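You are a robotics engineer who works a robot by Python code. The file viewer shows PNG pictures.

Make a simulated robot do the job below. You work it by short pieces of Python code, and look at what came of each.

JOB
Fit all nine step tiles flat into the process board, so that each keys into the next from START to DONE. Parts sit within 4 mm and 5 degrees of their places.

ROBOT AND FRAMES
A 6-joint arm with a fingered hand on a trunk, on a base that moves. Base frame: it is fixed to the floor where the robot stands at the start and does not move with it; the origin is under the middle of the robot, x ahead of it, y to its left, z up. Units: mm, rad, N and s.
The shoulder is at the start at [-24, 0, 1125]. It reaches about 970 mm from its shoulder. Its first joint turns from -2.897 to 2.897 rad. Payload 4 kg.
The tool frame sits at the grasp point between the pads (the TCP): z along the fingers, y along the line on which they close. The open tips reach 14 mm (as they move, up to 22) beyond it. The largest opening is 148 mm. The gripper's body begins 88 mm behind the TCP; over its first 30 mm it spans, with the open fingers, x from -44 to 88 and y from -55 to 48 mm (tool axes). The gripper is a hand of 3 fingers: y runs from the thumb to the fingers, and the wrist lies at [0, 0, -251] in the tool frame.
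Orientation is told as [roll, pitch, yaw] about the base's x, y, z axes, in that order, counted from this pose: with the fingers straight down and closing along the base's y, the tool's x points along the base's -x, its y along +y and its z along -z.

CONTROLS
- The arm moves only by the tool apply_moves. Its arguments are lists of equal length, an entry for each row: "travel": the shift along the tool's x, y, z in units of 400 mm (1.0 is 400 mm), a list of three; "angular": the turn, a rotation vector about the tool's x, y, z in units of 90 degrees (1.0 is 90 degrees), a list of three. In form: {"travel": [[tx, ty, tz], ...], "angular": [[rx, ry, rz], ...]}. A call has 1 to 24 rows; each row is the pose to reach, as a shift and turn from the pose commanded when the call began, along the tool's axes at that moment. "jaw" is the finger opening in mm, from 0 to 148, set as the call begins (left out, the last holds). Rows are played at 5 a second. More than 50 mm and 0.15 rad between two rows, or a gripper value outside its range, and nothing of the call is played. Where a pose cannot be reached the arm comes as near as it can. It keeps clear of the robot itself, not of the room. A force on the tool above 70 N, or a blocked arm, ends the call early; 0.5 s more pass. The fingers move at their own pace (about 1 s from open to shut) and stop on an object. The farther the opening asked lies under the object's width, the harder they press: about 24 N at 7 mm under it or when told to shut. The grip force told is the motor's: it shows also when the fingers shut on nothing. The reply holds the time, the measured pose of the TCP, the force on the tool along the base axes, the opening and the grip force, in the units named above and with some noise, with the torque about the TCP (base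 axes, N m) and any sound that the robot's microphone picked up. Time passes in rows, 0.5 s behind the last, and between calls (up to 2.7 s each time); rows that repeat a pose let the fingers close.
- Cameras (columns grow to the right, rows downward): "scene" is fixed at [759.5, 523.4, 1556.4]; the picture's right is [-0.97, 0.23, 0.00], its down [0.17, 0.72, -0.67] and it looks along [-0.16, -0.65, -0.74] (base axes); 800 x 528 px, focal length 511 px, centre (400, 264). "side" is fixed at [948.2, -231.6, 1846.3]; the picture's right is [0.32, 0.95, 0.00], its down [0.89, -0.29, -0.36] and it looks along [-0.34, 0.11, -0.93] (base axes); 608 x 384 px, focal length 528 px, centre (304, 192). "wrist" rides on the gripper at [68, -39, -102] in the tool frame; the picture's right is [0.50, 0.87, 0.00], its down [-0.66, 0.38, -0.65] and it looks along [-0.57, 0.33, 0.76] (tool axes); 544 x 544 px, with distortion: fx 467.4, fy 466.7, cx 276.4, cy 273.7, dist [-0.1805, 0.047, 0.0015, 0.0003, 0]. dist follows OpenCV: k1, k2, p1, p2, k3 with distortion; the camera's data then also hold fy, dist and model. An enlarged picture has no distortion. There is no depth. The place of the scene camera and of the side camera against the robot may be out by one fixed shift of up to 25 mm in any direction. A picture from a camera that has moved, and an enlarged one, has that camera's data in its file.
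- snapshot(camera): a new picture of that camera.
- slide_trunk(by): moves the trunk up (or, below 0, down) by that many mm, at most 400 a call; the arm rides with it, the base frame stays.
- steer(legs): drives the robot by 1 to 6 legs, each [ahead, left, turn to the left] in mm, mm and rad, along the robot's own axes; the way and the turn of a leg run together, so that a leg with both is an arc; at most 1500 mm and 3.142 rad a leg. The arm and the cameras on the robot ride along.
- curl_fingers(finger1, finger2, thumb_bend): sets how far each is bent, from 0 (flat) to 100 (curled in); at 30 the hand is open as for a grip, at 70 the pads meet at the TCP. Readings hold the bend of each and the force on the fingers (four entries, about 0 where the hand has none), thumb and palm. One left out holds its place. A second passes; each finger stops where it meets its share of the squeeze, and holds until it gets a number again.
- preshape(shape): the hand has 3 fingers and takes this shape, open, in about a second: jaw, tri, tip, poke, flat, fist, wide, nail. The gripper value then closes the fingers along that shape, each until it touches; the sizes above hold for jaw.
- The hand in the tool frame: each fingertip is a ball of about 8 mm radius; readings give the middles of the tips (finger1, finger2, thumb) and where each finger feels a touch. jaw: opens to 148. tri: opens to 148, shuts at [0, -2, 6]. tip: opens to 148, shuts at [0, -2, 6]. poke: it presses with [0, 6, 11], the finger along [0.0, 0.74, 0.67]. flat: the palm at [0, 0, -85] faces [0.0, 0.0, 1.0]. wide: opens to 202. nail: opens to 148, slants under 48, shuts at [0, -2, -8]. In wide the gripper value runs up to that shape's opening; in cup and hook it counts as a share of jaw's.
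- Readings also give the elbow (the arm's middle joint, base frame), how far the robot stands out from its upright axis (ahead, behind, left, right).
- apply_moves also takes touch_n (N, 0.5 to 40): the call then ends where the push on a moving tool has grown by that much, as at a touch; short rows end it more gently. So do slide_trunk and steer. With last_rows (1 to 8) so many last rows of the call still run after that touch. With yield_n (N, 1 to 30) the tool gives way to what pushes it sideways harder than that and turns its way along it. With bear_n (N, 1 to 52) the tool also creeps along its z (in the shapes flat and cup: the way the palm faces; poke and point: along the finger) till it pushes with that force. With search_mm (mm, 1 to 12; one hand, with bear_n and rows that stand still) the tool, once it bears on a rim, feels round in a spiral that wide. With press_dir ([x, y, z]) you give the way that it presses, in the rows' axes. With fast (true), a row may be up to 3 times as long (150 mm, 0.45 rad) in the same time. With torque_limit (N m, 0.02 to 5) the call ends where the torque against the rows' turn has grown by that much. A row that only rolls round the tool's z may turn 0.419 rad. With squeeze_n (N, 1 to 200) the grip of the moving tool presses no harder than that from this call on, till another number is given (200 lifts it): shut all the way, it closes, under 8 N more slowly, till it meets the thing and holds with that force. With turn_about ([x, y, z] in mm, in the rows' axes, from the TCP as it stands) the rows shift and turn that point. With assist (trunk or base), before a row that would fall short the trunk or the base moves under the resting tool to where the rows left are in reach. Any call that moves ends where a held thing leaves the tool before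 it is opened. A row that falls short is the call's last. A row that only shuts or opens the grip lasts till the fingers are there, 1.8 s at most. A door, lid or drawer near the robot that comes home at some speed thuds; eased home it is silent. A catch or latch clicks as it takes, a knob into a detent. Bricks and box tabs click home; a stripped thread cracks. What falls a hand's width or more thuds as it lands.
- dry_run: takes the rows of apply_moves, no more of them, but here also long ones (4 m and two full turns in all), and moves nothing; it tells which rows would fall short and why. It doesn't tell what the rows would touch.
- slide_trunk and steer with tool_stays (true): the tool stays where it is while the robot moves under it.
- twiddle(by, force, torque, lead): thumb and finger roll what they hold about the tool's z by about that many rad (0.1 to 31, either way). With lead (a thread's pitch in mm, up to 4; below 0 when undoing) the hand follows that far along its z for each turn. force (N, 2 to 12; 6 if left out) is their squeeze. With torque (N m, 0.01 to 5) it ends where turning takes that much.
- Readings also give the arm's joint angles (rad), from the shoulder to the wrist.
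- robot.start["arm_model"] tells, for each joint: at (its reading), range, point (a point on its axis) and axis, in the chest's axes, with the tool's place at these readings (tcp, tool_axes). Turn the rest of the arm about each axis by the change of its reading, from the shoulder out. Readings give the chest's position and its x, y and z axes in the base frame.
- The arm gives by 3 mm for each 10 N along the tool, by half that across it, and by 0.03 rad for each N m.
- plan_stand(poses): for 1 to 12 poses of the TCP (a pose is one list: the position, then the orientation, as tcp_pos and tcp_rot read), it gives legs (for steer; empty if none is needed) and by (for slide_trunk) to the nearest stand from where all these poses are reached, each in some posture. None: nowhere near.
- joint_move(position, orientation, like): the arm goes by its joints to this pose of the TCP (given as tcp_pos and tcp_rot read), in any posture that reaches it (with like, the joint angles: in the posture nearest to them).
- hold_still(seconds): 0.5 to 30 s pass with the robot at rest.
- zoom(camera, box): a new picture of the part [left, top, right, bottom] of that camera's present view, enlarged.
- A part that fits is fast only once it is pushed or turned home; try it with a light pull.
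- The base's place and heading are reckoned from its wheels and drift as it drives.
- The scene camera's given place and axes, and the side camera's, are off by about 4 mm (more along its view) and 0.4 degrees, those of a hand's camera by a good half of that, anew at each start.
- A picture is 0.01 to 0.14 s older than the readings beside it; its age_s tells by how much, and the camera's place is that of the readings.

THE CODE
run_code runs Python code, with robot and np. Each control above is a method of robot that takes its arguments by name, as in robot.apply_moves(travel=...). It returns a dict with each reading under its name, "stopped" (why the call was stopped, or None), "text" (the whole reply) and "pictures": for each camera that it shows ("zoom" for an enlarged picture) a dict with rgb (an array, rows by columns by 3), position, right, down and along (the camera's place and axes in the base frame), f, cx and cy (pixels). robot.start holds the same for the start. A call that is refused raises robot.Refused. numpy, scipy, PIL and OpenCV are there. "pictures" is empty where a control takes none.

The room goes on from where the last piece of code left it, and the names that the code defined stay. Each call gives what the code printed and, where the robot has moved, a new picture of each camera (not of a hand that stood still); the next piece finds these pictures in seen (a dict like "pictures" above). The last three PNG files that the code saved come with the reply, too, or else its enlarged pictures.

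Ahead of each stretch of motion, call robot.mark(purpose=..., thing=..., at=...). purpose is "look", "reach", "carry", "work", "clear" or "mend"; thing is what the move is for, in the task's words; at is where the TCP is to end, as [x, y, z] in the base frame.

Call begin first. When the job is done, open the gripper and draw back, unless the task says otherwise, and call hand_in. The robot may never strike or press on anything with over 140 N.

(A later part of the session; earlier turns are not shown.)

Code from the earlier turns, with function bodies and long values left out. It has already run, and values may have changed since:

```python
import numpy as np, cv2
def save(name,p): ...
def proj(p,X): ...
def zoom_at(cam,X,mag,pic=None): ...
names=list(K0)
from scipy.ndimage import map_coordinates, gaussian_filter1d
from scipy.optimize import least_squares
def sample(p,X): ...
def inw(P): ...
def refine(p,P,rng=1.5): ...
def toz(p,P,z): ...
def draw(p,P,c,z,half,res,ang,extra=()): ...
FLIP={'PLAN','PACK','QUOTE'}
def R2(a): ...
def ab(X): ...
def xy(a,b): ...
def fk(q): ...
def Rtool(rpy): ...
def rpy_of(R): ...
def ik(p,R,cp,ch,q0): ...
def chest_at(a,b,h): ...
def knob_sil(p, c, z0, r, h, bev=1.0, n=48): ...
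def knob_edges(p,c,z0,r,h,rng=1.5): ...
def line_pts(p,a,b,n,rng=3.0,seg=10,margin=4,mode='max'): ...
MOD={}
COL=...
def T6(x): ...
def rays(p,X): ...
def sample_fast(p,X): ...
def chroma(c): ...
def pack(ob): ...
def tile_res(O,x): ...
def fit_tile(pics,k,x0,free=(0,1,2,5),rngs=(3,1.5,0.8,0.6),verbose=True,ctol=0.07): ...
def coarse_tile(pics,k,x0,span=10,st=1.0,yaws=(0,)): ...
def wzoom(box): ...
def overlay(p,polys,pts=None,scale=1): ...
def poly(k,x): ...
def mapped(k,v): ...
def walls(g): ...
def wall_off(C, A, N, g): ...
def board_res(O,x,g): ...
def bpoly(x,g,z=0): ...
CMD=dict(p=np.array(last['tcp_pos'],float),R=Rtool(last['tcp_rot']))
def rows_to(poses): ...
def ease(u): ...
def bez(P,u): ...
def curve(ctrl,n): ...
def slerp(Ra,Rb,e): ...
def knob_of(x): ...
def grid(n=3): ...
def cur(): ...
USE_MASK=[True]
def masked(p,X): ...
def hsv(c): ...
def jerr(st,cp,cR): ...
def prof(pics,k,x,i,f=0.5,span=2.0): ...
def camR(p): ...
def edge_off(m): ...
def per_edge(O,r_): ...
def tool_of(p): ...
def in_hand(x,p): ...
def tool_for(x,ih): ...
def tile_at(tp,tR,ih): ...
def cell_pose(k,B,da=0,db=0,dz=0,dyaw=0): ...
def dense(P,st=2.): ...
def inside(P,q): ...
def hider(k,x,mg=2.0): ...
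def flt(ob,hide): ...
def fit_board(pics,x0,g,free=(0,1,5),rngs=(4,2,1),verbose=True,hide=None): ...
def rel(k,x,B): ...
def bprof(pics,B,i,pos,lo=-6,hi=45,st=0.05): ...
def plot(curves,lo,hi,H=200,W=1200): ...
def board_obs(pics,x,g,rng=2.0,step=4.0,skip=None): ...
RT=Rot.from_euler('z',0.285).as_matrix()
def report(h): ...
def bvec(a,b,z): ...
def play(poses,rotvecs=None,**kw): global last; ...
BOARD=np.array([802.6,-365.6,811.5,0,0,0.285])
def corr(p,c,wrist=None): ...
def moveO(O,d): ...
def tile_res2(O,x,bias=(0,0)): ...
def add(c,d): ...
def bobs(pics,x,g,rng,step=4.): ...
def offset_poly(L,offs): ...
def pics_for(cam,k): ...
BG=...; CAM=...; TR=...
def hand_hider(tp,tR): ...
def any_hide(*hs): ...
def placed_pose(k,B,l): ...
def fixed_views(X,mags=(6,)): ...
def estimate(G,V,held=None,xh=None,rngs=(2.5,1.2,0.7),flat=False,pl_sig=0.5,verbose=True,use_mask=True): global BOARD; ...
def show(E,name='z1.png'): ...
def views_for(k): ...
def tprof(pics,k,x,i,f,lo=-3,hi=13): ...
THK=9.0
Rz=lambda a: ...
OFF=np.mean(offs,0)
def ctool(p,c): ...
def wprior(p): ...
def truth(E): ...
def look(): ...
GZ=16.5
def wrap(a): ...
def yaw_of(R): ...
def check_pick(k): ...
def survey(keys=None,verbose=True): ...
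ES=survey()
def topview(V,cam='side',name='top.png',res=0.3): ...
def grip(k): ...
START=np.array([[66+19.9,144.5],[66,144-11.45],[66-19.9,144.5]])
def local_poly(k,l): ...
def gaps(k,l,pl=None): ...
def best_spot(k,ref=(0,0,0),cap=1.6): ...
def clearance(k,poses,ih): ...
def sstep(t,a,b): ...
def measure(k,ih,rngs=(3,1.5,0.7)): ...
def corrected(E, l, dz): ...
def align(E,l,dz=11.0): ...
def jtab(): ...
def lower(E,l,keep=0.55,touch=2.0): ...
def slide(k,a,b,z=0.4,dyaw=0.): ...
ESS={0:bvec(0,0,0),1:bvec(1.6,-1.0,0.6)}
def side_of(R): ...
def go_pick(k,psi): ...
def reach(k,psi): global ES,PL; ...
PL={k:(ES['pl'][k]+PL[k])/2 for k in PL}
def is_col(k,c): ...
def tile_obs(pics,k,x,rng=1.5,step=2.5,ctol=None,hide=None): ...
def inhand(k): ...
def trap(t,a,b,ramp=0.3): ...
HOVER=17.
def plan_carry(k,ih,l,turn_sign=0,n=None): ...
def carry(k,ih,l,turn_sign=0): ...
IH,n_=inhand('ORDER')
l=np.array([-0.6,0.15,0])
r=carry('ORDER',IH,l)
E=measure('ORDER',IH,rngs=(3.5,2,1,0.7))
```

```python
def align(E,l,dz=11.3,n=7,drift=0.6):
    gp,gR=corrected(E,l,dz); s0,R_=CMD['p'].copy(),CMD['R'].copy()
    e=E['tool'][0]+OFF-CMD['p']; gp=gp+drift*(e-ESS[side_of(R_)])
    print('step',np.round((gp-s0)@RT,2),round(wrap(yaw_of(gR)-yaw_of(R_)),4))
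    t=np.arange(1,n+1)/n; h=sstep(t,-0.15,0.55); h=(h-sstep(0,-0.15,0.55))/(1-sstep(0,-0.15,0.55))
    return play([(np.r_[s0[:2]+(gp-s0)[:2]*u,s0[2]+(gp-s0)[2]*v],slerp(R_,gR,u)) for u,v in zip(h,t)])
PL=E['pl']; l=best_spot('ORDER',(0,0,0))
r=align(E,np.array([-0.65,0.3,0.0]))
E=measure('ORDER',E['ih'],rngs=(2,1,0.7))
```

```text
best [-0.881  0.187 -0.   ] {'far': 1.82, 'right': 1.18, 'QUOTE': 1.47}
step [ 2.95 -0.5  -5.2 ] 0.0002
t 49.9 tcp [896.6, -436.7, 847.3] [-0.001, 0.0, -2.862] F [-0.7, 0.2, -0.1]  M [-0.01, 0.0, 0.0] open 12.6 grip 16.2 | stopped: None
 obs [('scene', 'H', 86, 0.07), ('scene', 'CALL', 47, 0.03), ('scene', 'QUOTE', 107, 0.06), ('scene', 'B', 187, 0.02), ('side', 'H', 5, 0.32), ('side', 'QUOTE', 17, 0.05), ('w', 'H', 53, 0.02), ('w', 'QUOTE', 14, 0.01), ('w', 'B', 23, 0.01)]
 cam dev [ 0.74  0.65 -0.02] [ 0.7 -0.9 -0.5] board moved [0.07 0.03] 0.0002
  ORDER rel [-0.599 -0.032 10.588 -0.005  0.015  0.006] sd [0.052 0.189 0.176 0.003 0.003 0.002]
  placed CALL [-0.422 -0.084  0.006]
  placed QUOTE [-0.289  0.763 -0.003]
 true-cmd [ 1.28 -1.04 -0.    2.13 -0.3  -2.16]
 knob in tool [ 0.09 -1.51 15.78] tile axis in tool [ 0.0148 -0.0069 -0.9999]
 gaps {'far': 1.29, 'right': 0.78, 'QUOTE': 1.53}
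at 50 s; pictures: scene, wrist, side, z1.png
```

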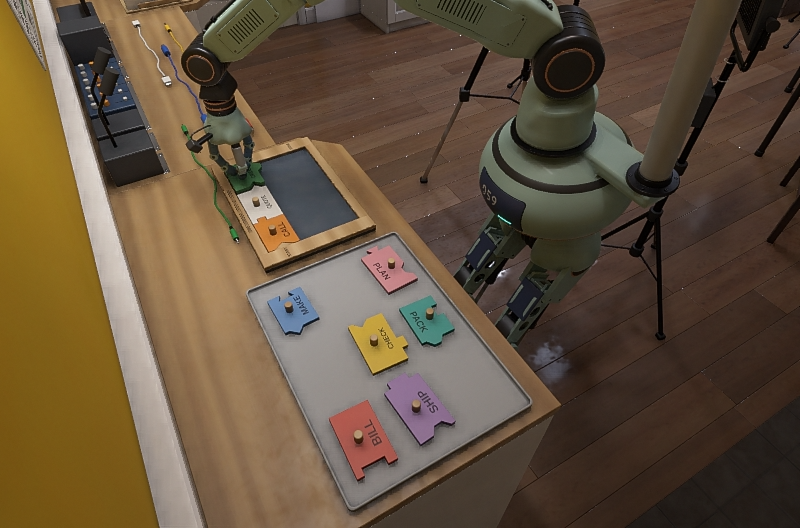

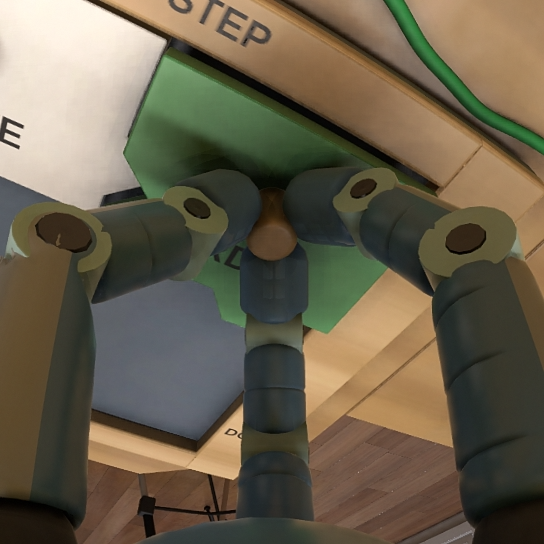

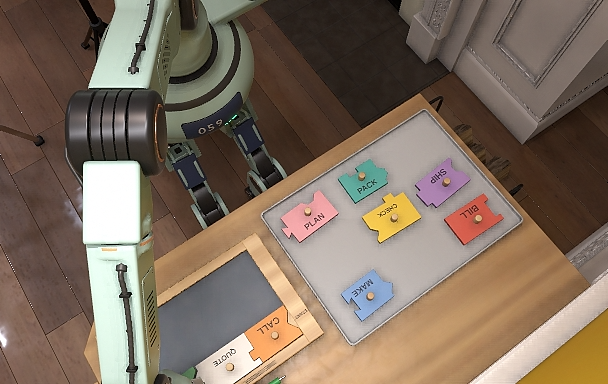

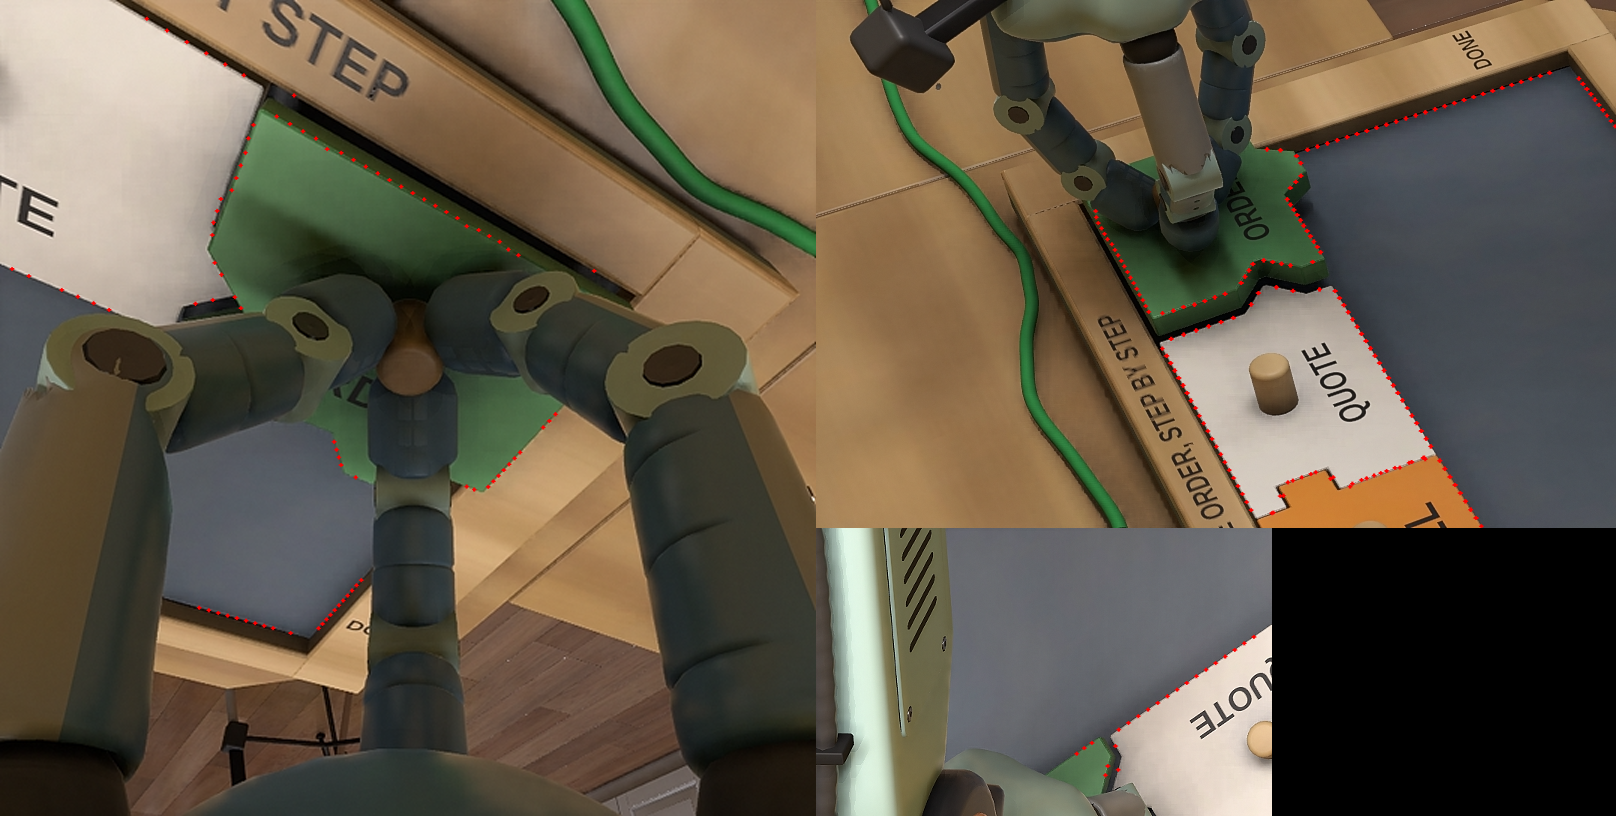

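```python
def lower(E,l,keep=0.7,touch=2.0,home=(0,0)):
    gp,gR=corrected(E,l,0.0); s0,R_=CMD['p'].copy(),CMD['R'].copy()
    e=E['tool'][0]+OFF-CMD['p']; gp=gp+(1-keep)*(e-ESS[side_of(R_)])
    H=s0[2]-gp[2]; free=max(E['l'][2]-THK-0.8,0.3)
    print('step',np.round((gp-s0)@RT,2),round(wrap(yaw_of(gR)-yaw_of(R_)),4))
    zs=[free*0.35,free*0.8,free+1.0,free+2.2]; rest=H-zs[-1]; zs+=[zs[-1]+(rest-1.0)*u for u in (0.3,0.6,0.85,1)]+[H-0.3,H+0.4]
    us=[0.6,1]+[1]*(len(zs)-2); hs=[0,0,0,0,0.15,0.5,0.85,1,1,1]
    poses=[(np.r_[s0[:2]+(gp-s0)[:2]*u,s0[2]-z]+bvec(home[0]*h,home[1]*h,0),slerp(R_,gR,u)) for z,u,h in zip(zs,us,hs)]
    r=play(poses,touch_n=touch); print('went down',round(s0[2]-CMD['p'][2],1),'of',round(H,1)); return r
r=lower(E,np.array([-0.65,0.3,0.0]),home=(0.5,0))
E=measure('ORDER',E['ih'],rngs=(2.5,1.2,0.7))
```

```text
step [ -0.15   0.29 -10.77] -0.0057
t 52.1 tcp [897.3, -436.1, 836.7] [-0.001, 0.0, -2.862] F [-0.6, -0.1, -0.2]  M [0.02, 0.01, 0.03] open 12.3 grip 16.8 | stopped: None
went down 11.2 of 10.8
 obs [('scene', 'H', 86, 0.05), ('scene', 'CALL', 47, 0.03), ('scene', 'QUOTE', 78, 0.04), ('scene', 'B', 195, 0.02), ('side', 'H', 4, 0.15), ('side', 'QUOTE', 16, 0.04), ('w', 'H', 51, 0.02), ('w', 'QUOTE', 9, 0.01), ('w', 'B', 23, 0.01)]
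 cam dev [0.55 0.69 0.03] [ 0.6 -1.4 -1.2] board moved [0.08 0.02] 0.0002
  ORDER rel [-0.026  1.365  0.255 -0.011  0.003  0.006] sd [0.054 0.189 0.176 0.003 0.004 0.002]
  placed CALL [-0.421 -0.267  0.006]
  placed QUOTE [-0.031  0.38   0.003]
 true-cmd [ 1.38 -0.51  0.75  3.32  0.86  2.56]
 knob in tool [ 0.22 -2.06 15.63] tile axis in tool [ 0.0024 -0.0141 -0.9999]
 gaps {'far': 0.7, 'right': 2.17, 'QUOTE': -0.09}
at 52 s; pictures: scene, wrist, side, z1.png
```

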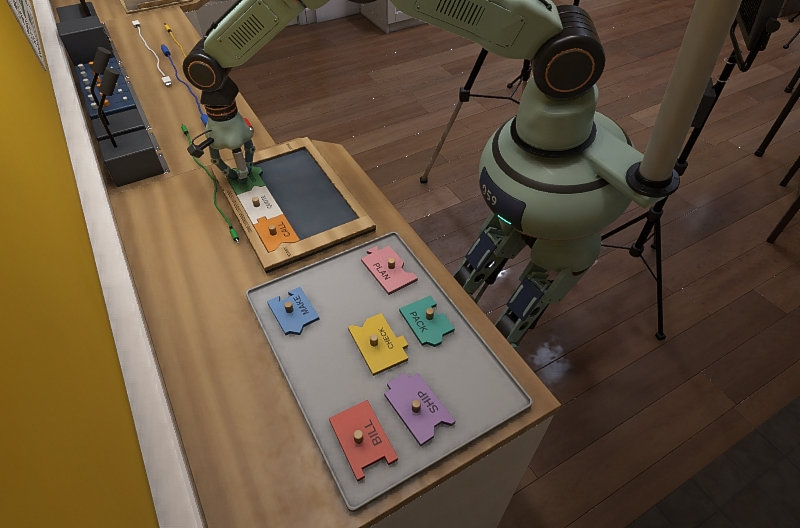

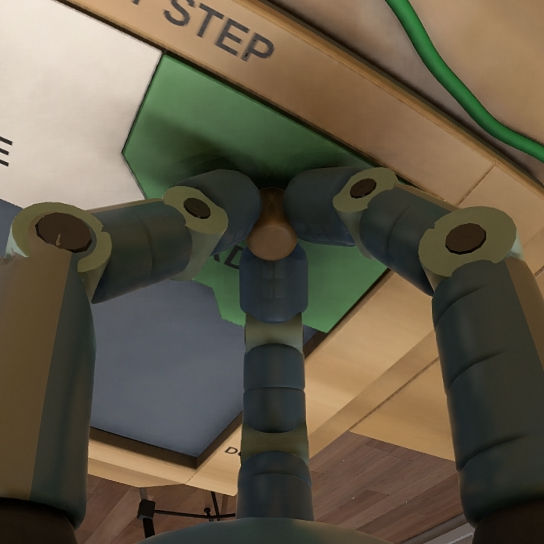

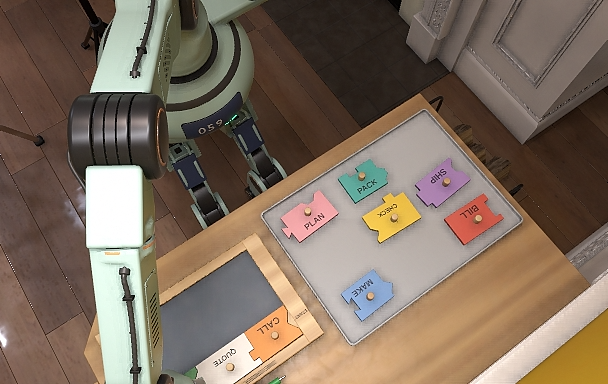

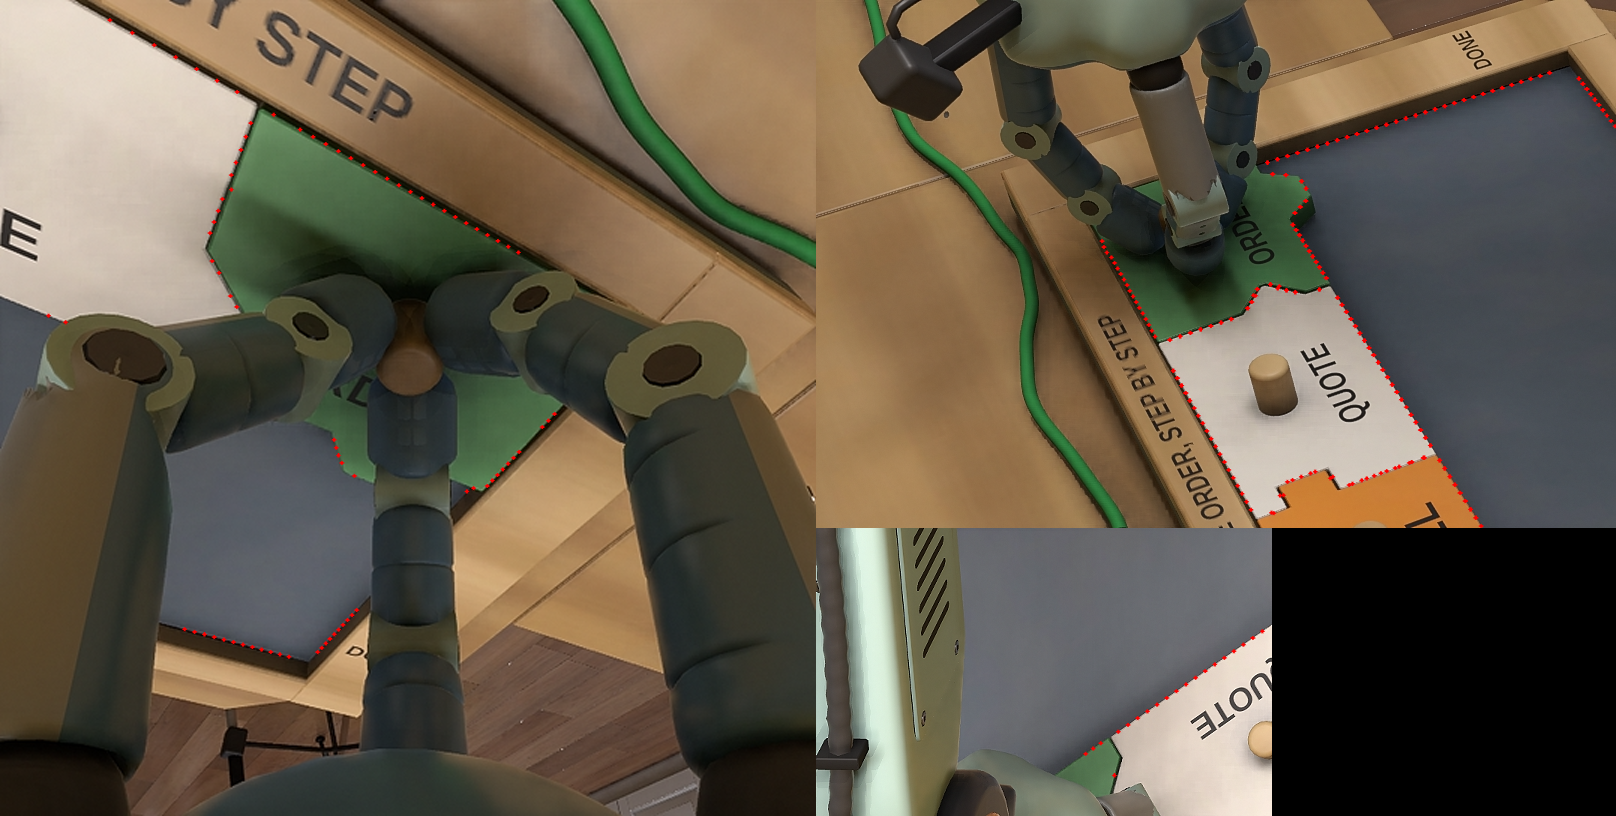

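```python
PL=E['pl']; PL['ORDER']=E['l'][[0,1,5]]-[0,0.4,0]
reach('PLAN',-np.pi)
```

```text
rows 22 least finger-knob gap 7.9 max step 37.5
every row is in reach
t 57.4 tcp [629.8, -110.0, 828.0] [-0.002, -0.002, -2.807] F [0.8, -0.2, -0.4]  M [0.04, -0.03, 0.01] open 34.9 grip 0.1 | stopped: None
[-0.119, 0.506, 0.0, 2.244, -0.056, 0.26, 1.689] [0.0, 0.0, 0.0, 0.0, 0.0, 0.0]
PLAN [ 636.33 -113.55  813.62] [ 0.      0.     -2.8048] n 82 edges 10 med 0.098 p80 0.454
 knob in tool (wrist cam) [-0.37 -0.06 16.46] tile diff [-0.425 -0.878 -0.002] cam-cmd [ 0.75 -1.37  0.32]
 obs [('side', 'CALL', 83, 0.05), ('side', 'QUOTE', 9, 0.08), ('side', 'ORDER', 33, 0.15), ('side', 'B', 167, 0.08), ('scene', 'CALL', 169, 0.07), ('scene', 'QUOTE', 246, 0.11), ('scene', 'ORDER', 184, 0.06), ('scene', 'B', 362, 0.03)]
 cam dev [0. 0. 0.] [0. 0. 0.] board moved [0.03 0.02] 0.0
  placed CALL [-0.314 -0.088  0.006]
  placed QUOTE [0.049 0.59  0.003]
  placed ORDER [0.293 1.936 0.002]
at 57 s; pictures: scene, wrist, side, top.png
```

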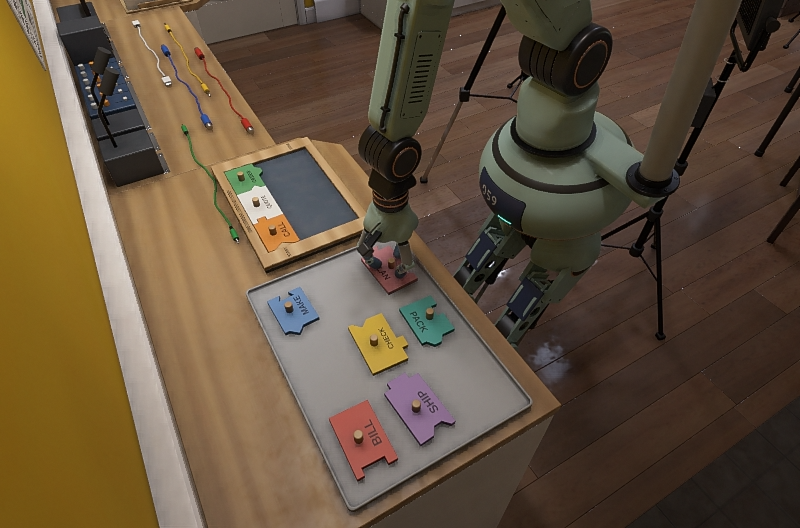

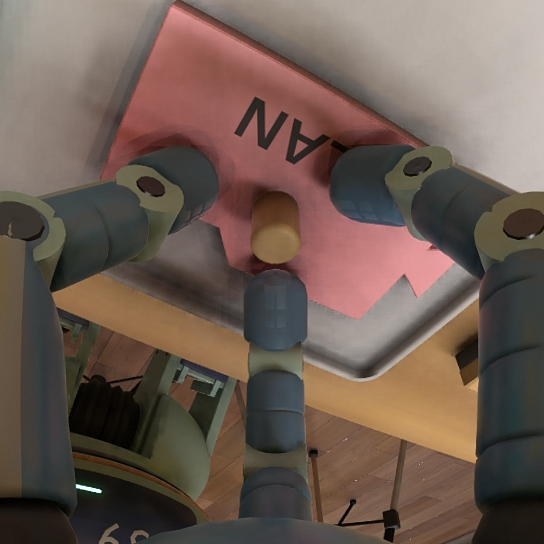

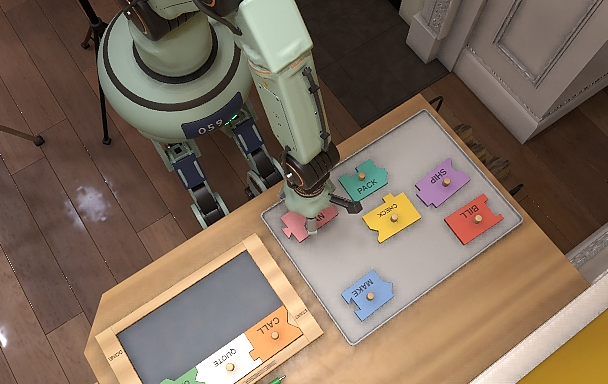

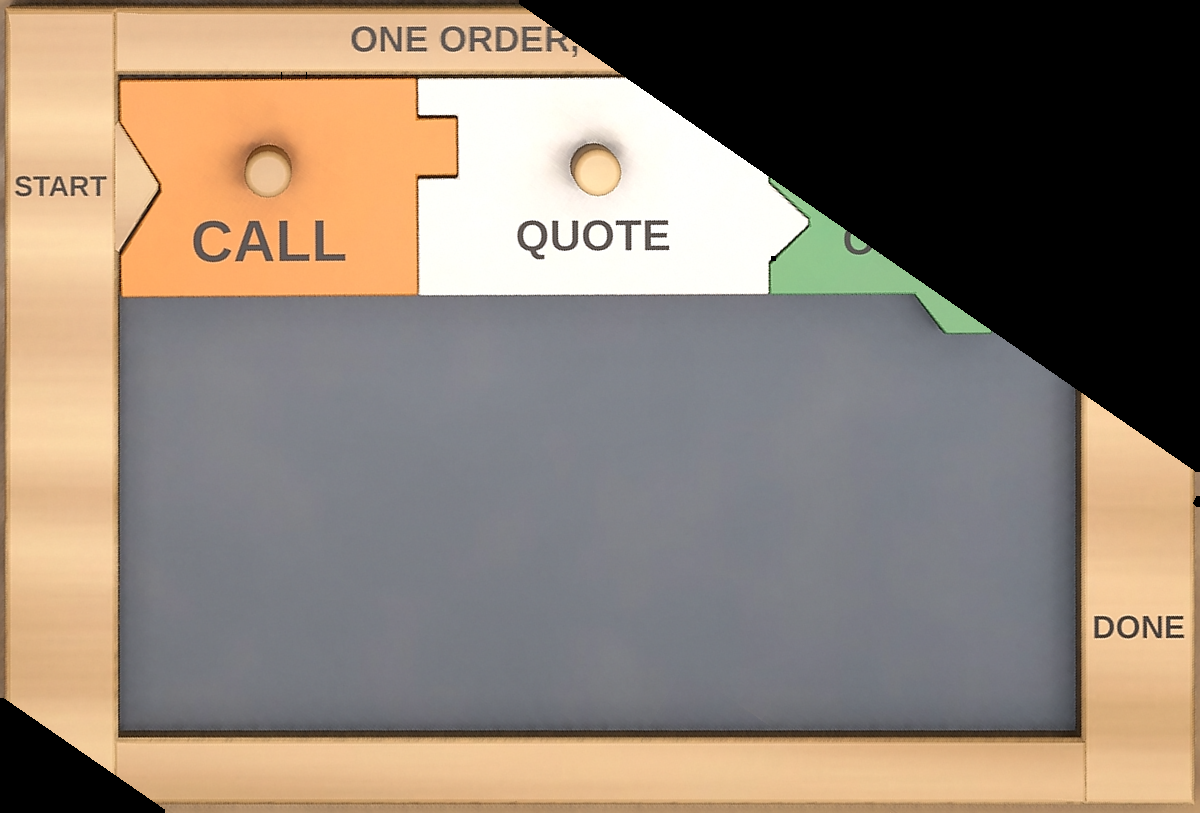

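```python
def gap_hider(k,pl,B):
    R,t=T6(B); polys=[np.float32(local_poly(j,l)) for j,l in pl.items() if j!=k]+[np.float32(START)]
    def h(p,M):
        L=(M-t)@R; out=(abs(L[:,0])>BG['H']/2-3.5)|(abs(L[:,1])>BG['W']/2-3.5)
        for P in polys: out|=np.array([cv2.pointPolygonTest(P,(float(u[0]),float(u[1])),True)>-3.5 for u in L])
        return out
    return h
import inspect
def estimate(G,V,held=None,xh=None,rngs=(2.5,1.2,0.7),pl_sig=0.6,verbose=True,free_only=True):
    USE_MASK[0]=True
    cw=wprior(G[0]) if G else np.zeros(6); cw0=cw.copy(); B=BOARD.copy(); pl={k:np.array(v,float) for k,v in PL.items()}; keys=list(pl)
    xh=None if held is None else np.array(xh,float)
    for it,rng in enumerate(rngs):
        hh=hand_hider(*ctool(G[0],cw)) if G else hand_hider(*cur()); ht=hider(held,xh,1.5) if held else None; OBS=[]
        sets=[(c,[corr(p,CAM[c],False) for p in V[c]]) for c in V]+([('w',[corr(p,cw,True) for p in G])] if G else [])
        for cam,pics in sets:
            st=2.5 if cam=='w' else 3.5
            if held:
                ob=tile_obs(pics,held,xh,rng,step=st,hide=hh)
                if len(ob)>2: OBS.append((cam,'H',pack(ob)))
            for k in keys:
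                ob=tile_obs(pics,k,placed_pose(k,B,pl[k]),rng if cam=='w' else min(rng,1.5),step=st,hide=any_hide(hh,ht,gap_hider(k,pl,B) if free_only else None))
                if len(ob)>2: OBS.append((cam,k,pack(ob)))
            ob=board_obs(pics,B,BG,rng,step=4)
            if ob:
                ob=flt(ob,any_hide(hh,ht,*[hider(k,placed_pose(k,B,pl[k]),3.5) for k in keys]))
                if len(ob)>2: OBS.append((cam,'B',pack(ob)))
        def unp(v):
            Bn=B+np.array([v[12],v[13],0,0,0,v[14]])
            return v[:6],(None if held is None else xh+v[6:12]),Bn,{k:pl[k]+v[15+3*i:18+3*i] for i,k in enumerate(keys)}
        def f(v,split=False):
            d,x,Bn,pn=unp(v); out=[]
            for cam,k,O in OBS:
                P=moveO(O,d) if cam=='w' else O
                out.append(board_res(P,Bn,BG) if k=='B' else tile_res(P,x if k=='H' else placed_pose(k,Bn,pn[k])))
            if split: return out
            fs=0.12*max(1,rng)
            rr=np.concatenate([r_*(1 if o[0]=='w' else 0.7) for r_,o in zip(out,OBS)]); rr=np.sign(rr)*fs*np.sqrt(np.log1p((rr/fs)**2))
            e=add(cw,d)-cw0; pri=[e[:3]*0.25/0.8,e[3:]*0.25/0.002,v[6:12]*np.array([.01,.01,.01,1,1,1]),(Bn-BOARD)[[0,1,5]]*np.array([0.5,0.5,100])]
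            pri+=[(pn[k]-PL[k])*0.15/pl_sig*np.array([1,1,60]) for k in keys]
            return np.concatenate([rr]+pri)
        sc=np.r_[1,1,1,.005,.005,.005,1,1,1,.02,.02,.02,1,1,.005,np.tile([1,1,.02],len(keys))]
        s=least_squares(f,np.zeros(len(sc)),x_scale=sc,max_nfev=25)
        out=f(s.x,True); d,xh,B,pl=unp(s.x); cw=add(cw,d)
    cov=np.linalg.pinv(s.jac.T@s.jac)*0.2**2; sd=np.sqrt(np.diag(cov))
    if verbose:
        print(' obs',' '.join(f'{c}:{k}:{len(r_)}:{np.median(abs(r_)):.2f}' for (c,k,O),r_ in zip(OBS,out)))
        print(' cam dev',np.round((cw-cw0)[:3]@RT,2),np.round((cw-cw0)[3:]@RT*1e3,1),'board moved',np.round((B-BOARD)[:3]@RT,2)[:2],round((B-BOARD)[5],4))
        if held: print(' ',held,'rel',np.round(rel(held,xh,B),3),'sd',np.round(sd[6:12],3))
        print('  placed',{k:np.round(pl[k],3).tolist() for k in keys})
    return dict(cw=cw,x=xh,B=B,pl=pl,OBS=OBS,G=G,V=V,held=held)
def survey(verbose=True,**kw):
    V={'side':[],'scene':[]}
    for a,b in ((50,95),(50,0),(50,-95),(-50,95),(-50,0),(-50,-95)):
        for cam in V:
            if cam=='scene' and b==0: continue
            V[cam].append(zoom_at(cam,BOARD[:3]+bvec(a,b*(0.8 if cam=='scene' else 1),10)-CAM[cam][:3],5))
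    return estimate(None,V,rngs=(2,1.2,0.8),pl_sig=1.0,verbose=verbose,**kw)
ES=survey(); PL=ES['pl']
def grip(k):
    r=play([(CMD['p'],CMD['R'])],jaw=4); print(r['fingertips'],r['finger forces'])
    G=grid(); cw=wprior(G[0]); Gc=[corr(p,cw) for p in G]; tp,tR=ctool(G[0],cw); best=None
    for dyaw in (0,-0.03,0.03):
        x0=TR[k].copy(); x0[5]+=dyaw; x0[:3]+=tp+tR@np.array([0.2,0.3,15.3])-knob_of(x0)
        x,O=fit_tile(Gc,k,x0,free=(0,1,2,5),rngs=(2,1.2,0.7),verbose=False)
        if x is None: continue
        sc=int((abs(tile_res(O,x))<0.25).sum())
        if best is None or sc>best[0]: best=(sc,x,O)
    sc,x,O=best; print(sc,per_edge(O,tile_res(O,x)))
    R,t=T6(x); print(' knob in tool',np.round((knob_of(x)-tp)@tR,2),'tile diff',np.round(x-TR[k],3)[[0,1,2,5]])
    save('z1.png',overlay(corr(wzoom([0,0,544,544]),cw),[poly(k,x)],O['Q'],1.5))
    return ((t-tp)@tR,tR.T@R)
IH=grip('PLAN'); l=best_spot('PLAN',(0,0,0))
```

```text
obs side:CALL:64:0.07 side:QUOTE:10:0.01 side:ORDER:33:0.15 side:B:167:0.08 scene:CALL:79:0.05 scene:QUOTE:112:0.01 scene:ORDER:74:0.06 scene:B:362:0.03
 cam dev [0. 0. 0.] [0. 0. 0.] board moved [0.04 0.02] 0.0
  placed {'CALL': [-0.331, -0.266, 0.006], 'QUOTE': [-0.026, 0.38, 0.003], 'ORDER': [0.271, 1.48, 0.001]}
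t 58.9 tcp [629.8, -109.9, 828.1] [-0.002, 0.0, -2.807] F [-0.1, -0.5, 0.2] [-0.11, -0.11, 0.24] M [0.0, 0.0, 0.01] open 8.3 grip 12.2 | stopped: None
[[12.0, 6.9, 6.0], [-9.4, 6.7, 6.5], [0.1, -10.8, 6.3]] [12.2, 13.0, 0.1, 0.0, 12.8, 0.1]
65 [(0, 36, 0.0), (5, 6, -0.05), (6, 7, 0.22), (11, 23, 0.0)]
 knob in tool [ 0.67  1.45 15.57] tile diff [ 1.087 -1.905  1.    -0.004]
best [-2.194  1.541  0.001] {'right': 2.52, 'QUOTE': 3.34, 'ORDER': 2.04}
at 59 s; pictures: scene, wrist, side, z1.png
```

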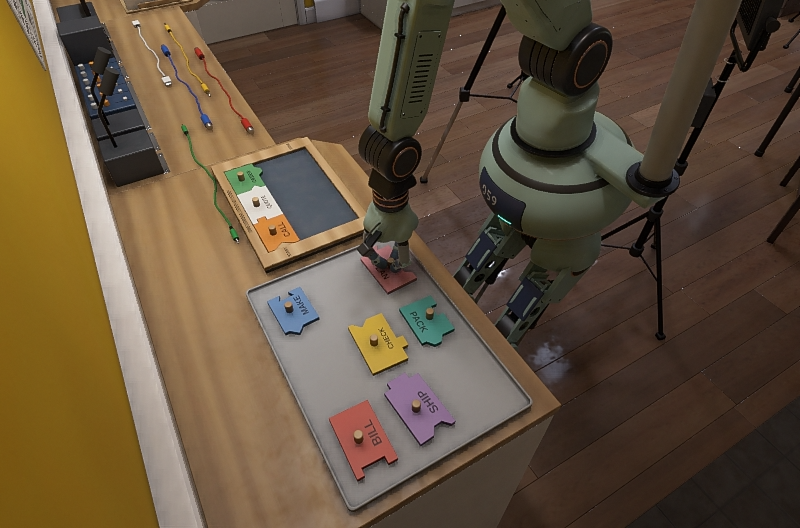

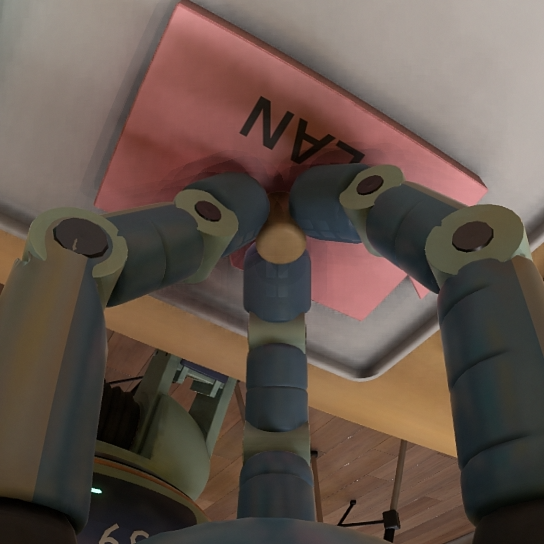

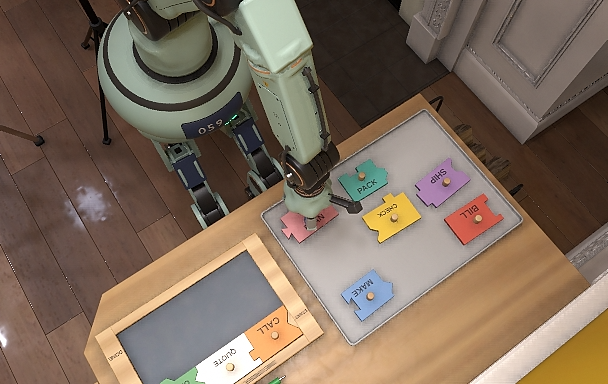

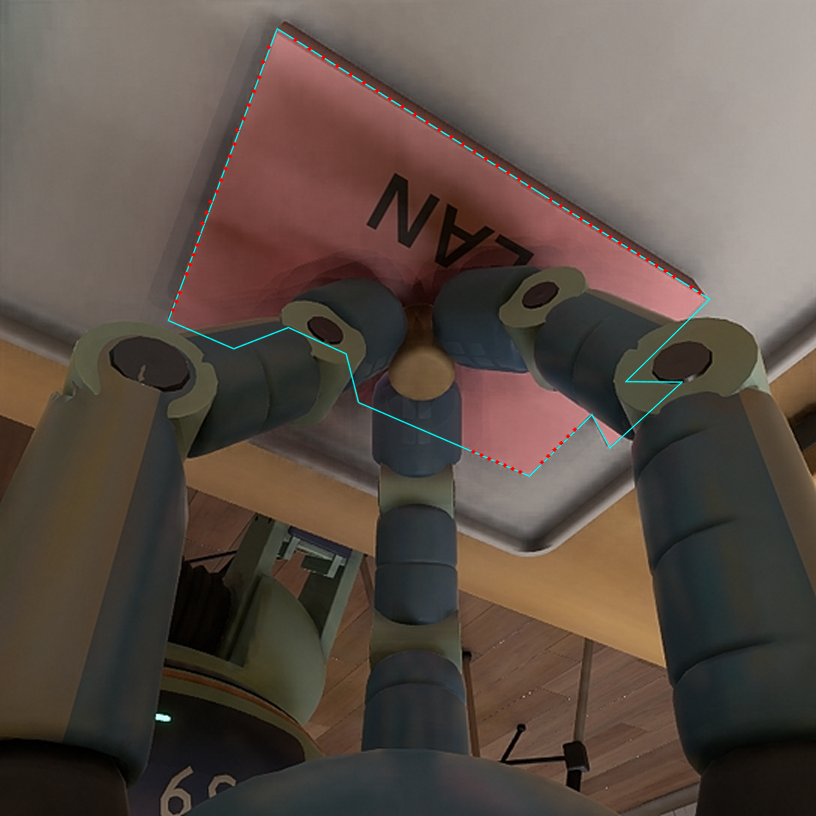

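```python
l=np.array([-1.8,1.0,0]); r=carry('PLAN',IH,l,+1); print(r['joint angles'])
E=measure('PLAN',IH,rngs=(3.5,2,1,0.7))
```

```text
rows 24 turn 3.09 max step 26.2 max turn 0.21 clear [99, 99, 99, 99, 99, 99, 36, 36, 36, 36, 36, 36, 99, 99, 36, 36, 36, 36, 36, 33, 26, 18, 11, 8]
every row is in reach
t 64.0 tcp [832.5, -451.2, 855.4] [-0.001, 0.002, 0.283] F [-0.2, 0.2, -0.9]  M [0.0, 0.04, 0.03] open 7.0 grip 10.7 | stopped: None
[0.618, 0.791, 0.0, 1.477, 0.11, 0.77, -2.265]
 obs scene:H:113:0.08 scene:CALL:27:0.01 scene:QUOTE:55:0.01 scene:ORDER:22:0.01 scene:B:193:0.01 side:H:11:0.18 side:QUOTE:11:0.03 side:ORDER:4:0.04 w:H:72:0.02 w:QUOTE:12:0.01
 cam dev [0.16 0.19 0.23] [ 0.1 -0.3  0.3] board moved [0.08 0.04] 0.0002
  PLAN rel [-1.482  0.936 18.717  0.008  0.012 -0.016] sd [0.064 0.183 0.131 0.001 0.003 0.002]
  placed {'CALL': [-0.415, -0.266, 0.006], 'QUOTE': [-0.074, 0.38, 0.003], 'ORDER': [0.08, 1.479, 0.002]}
 true-cmd [ 0.76  0.08  1.66 -0.09 -0.13 -4.37]
 knob in tool [ 0.97  1.22 15.59] tile axis in tool [-0.0116 -0.0079 -0.9999]
 gaps {'right': 1.41, 'QUOTE': 1.71, 'ORDER': 0.63}
at 64 s; pictures: scene, wrist, side, z1.png
```

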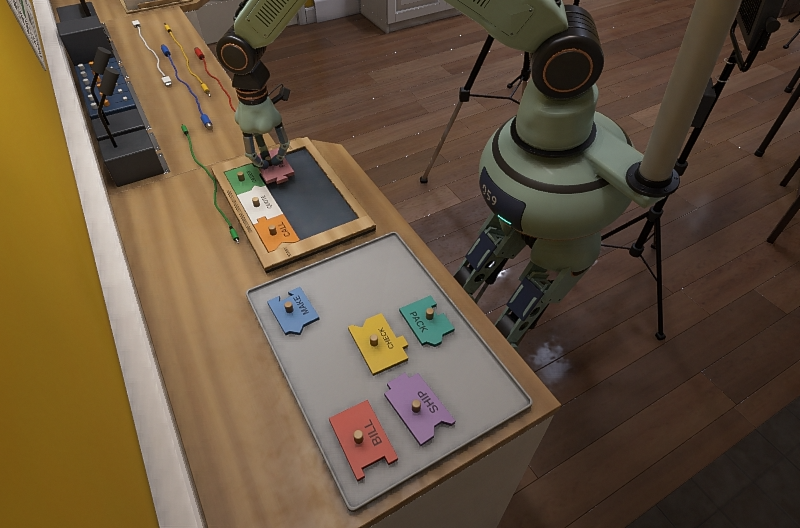

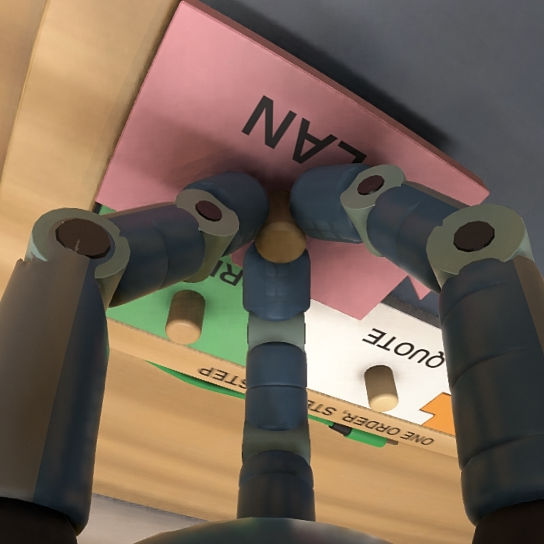

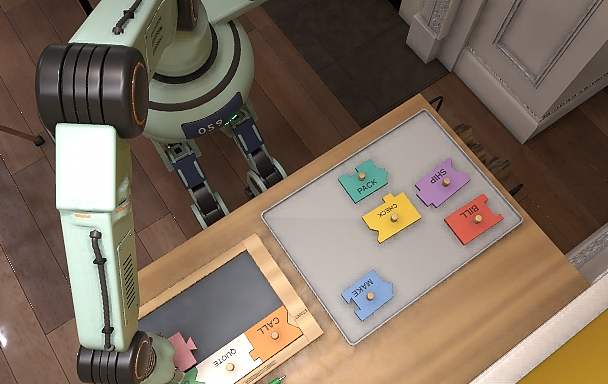

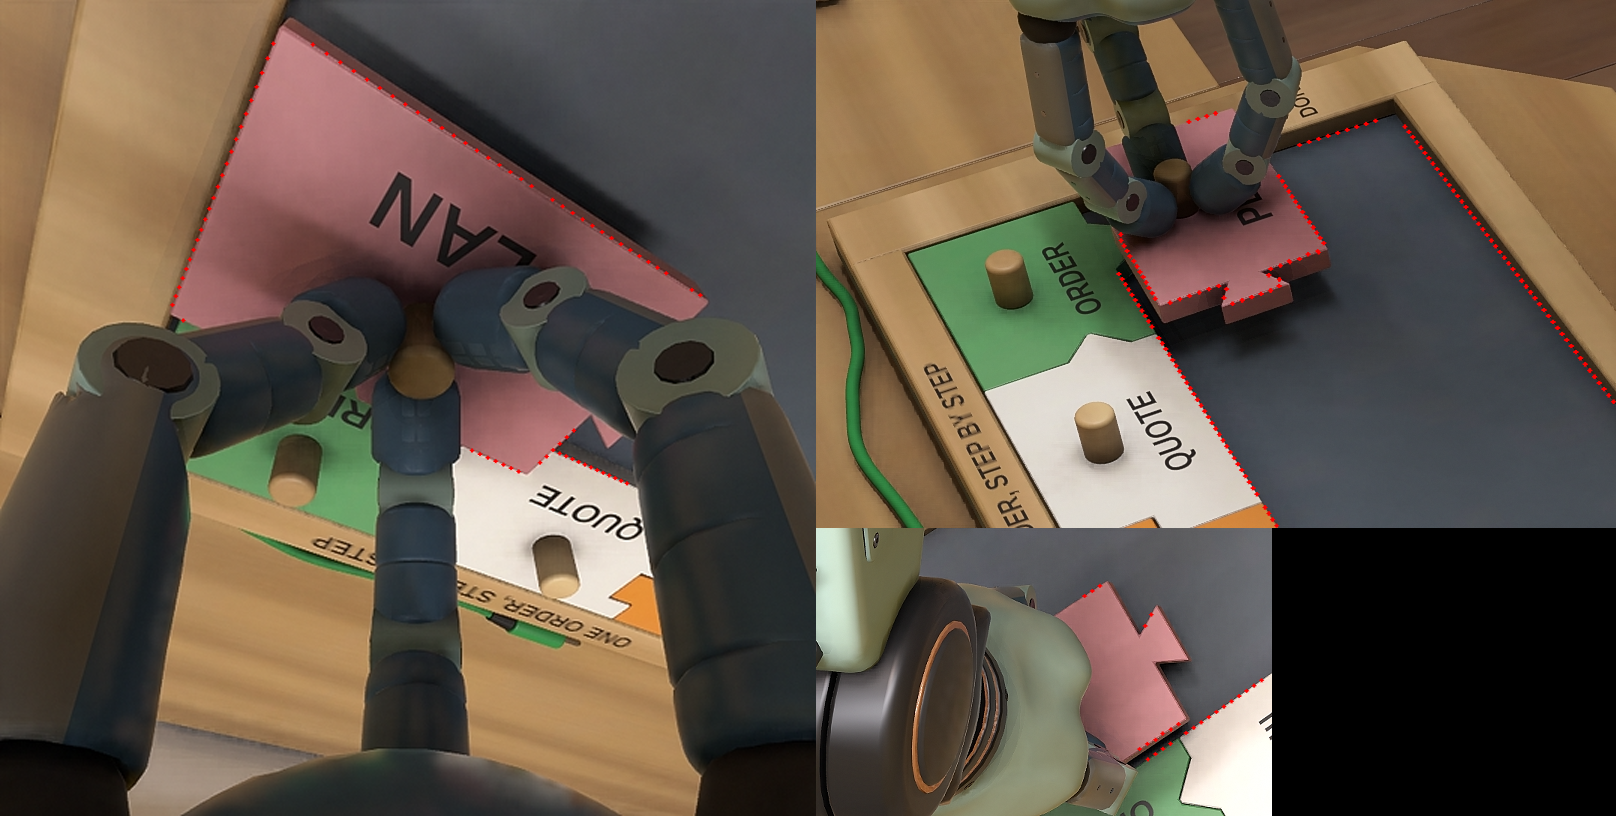

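```python
def lower(E,l,keep=0.7,touch=2.0,home=(0,0)):
    gp,gR=corrected(E,l,0.0); s0,R_=CMD['p'].copy(),CMD['R'].copy()
    e=E['tool'][0]+OFF-CMD['p']; gp=gp+(1-keep)*(e-ESS[side_of(R_)])
    H=s0[2]-gp[2]; free=max(E['l'][2]-THK-0.8,0.3)
    print('step',np.round((gp-s0)@RT,2),round(wrap(yaw_of(gR)-yaw_of(R_)),4))
    if free<3.5: zs=[free*0.35,free*0.8]; us=[0.6,1]
    else: zs=[free*u for u in (0.15,0.4,0.65,0.87)]; us=[0.35,0.8,1,1]
    zs+=[free+1.0,free+2.2]; rest=H-zs[-1]; hs=[0]*len(zs); zs+=[zs[-1]+(rest-1.0)*u for u in (0.3,0.6,0.85,1)]+[H-0.3,H+0.4]
    us+=[1]*(len(zs)-len(us)); hs+=[0.12,0.42,0.75,0.95,1,1]
    poses=[(np.r_[s0[:2]+(gp-s0)[:2]*u,s0[2]-z]+bvec(home[0]*h,home[1]*h,0),slerp(R_,gR,u)) for z,u,h in zip(zs,us,hs)]
    r=play(poses,touch_n=touch); print('went down',round(s0[2]-CMD['p'][2],1),'of',round(H,1)); return r
PL=E['pl']
r=lower(E,np.array([-2.0,1.3,0.0]),keep=0.5,home=(1.9,-0.7))
E=measure('PLAN',E['ih'],rngs=(2.5,1.2,0.7))
```

```text
step [ -0.12   0.51 -17.89] 0.0162
t 67.2 tcp [834.1, -450.2, 836.9] [0.0, 0.0, 0.298] F [-0.3, -0.2, 0.0]  M [-0.01, -0.04, -0.02] open 7.5 grip 12.1 | stopped: stopped in row 12: the force on the tool changed by as much as was asked; the commanded pose now lies on the row's line, as far along as the tool got
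went down 16.2 of 17.9
 obs scene:H:126:0.05 scene:CALL:27:0.01 scene:QUOTE:43:0.01 scene:B:187:0.01 side:H:11:0.11 side:QUOTE:8:0.01 w:H:71:0.01 w:QUOTE:15:0.01
 cam dev [ 0.62 -0.72  0.45] [-0.4 -0.3  0.1] board moved [0.08 0.05] 0.0002
  PLAN rel [0.744 0.058 0.199 0.001 0.006 0.001] sd [0.062 0.173 0.123 0.001 0.003 0.001]
  placed {'CALL': [-0.415, -0.266, 0.006], 'QUOTE': [0.1, 0.381, 0.006], 'ORDER': [0.08, 1.479, 0.002]}
 true-cmd [ 1.05 -0.28 -0.69 -1.56 -0.29 -5.03]
 knob in tool [ 0.8   1.04 15.54] tile axis in tool [-0.0062 -0.0022 -1.    ]
 gaps {'right': 1.01, 'QUOTE': 0.68, 'ORDER': -1.06}
at 67 s; pictures: scene, wrist, side, z1.png
```

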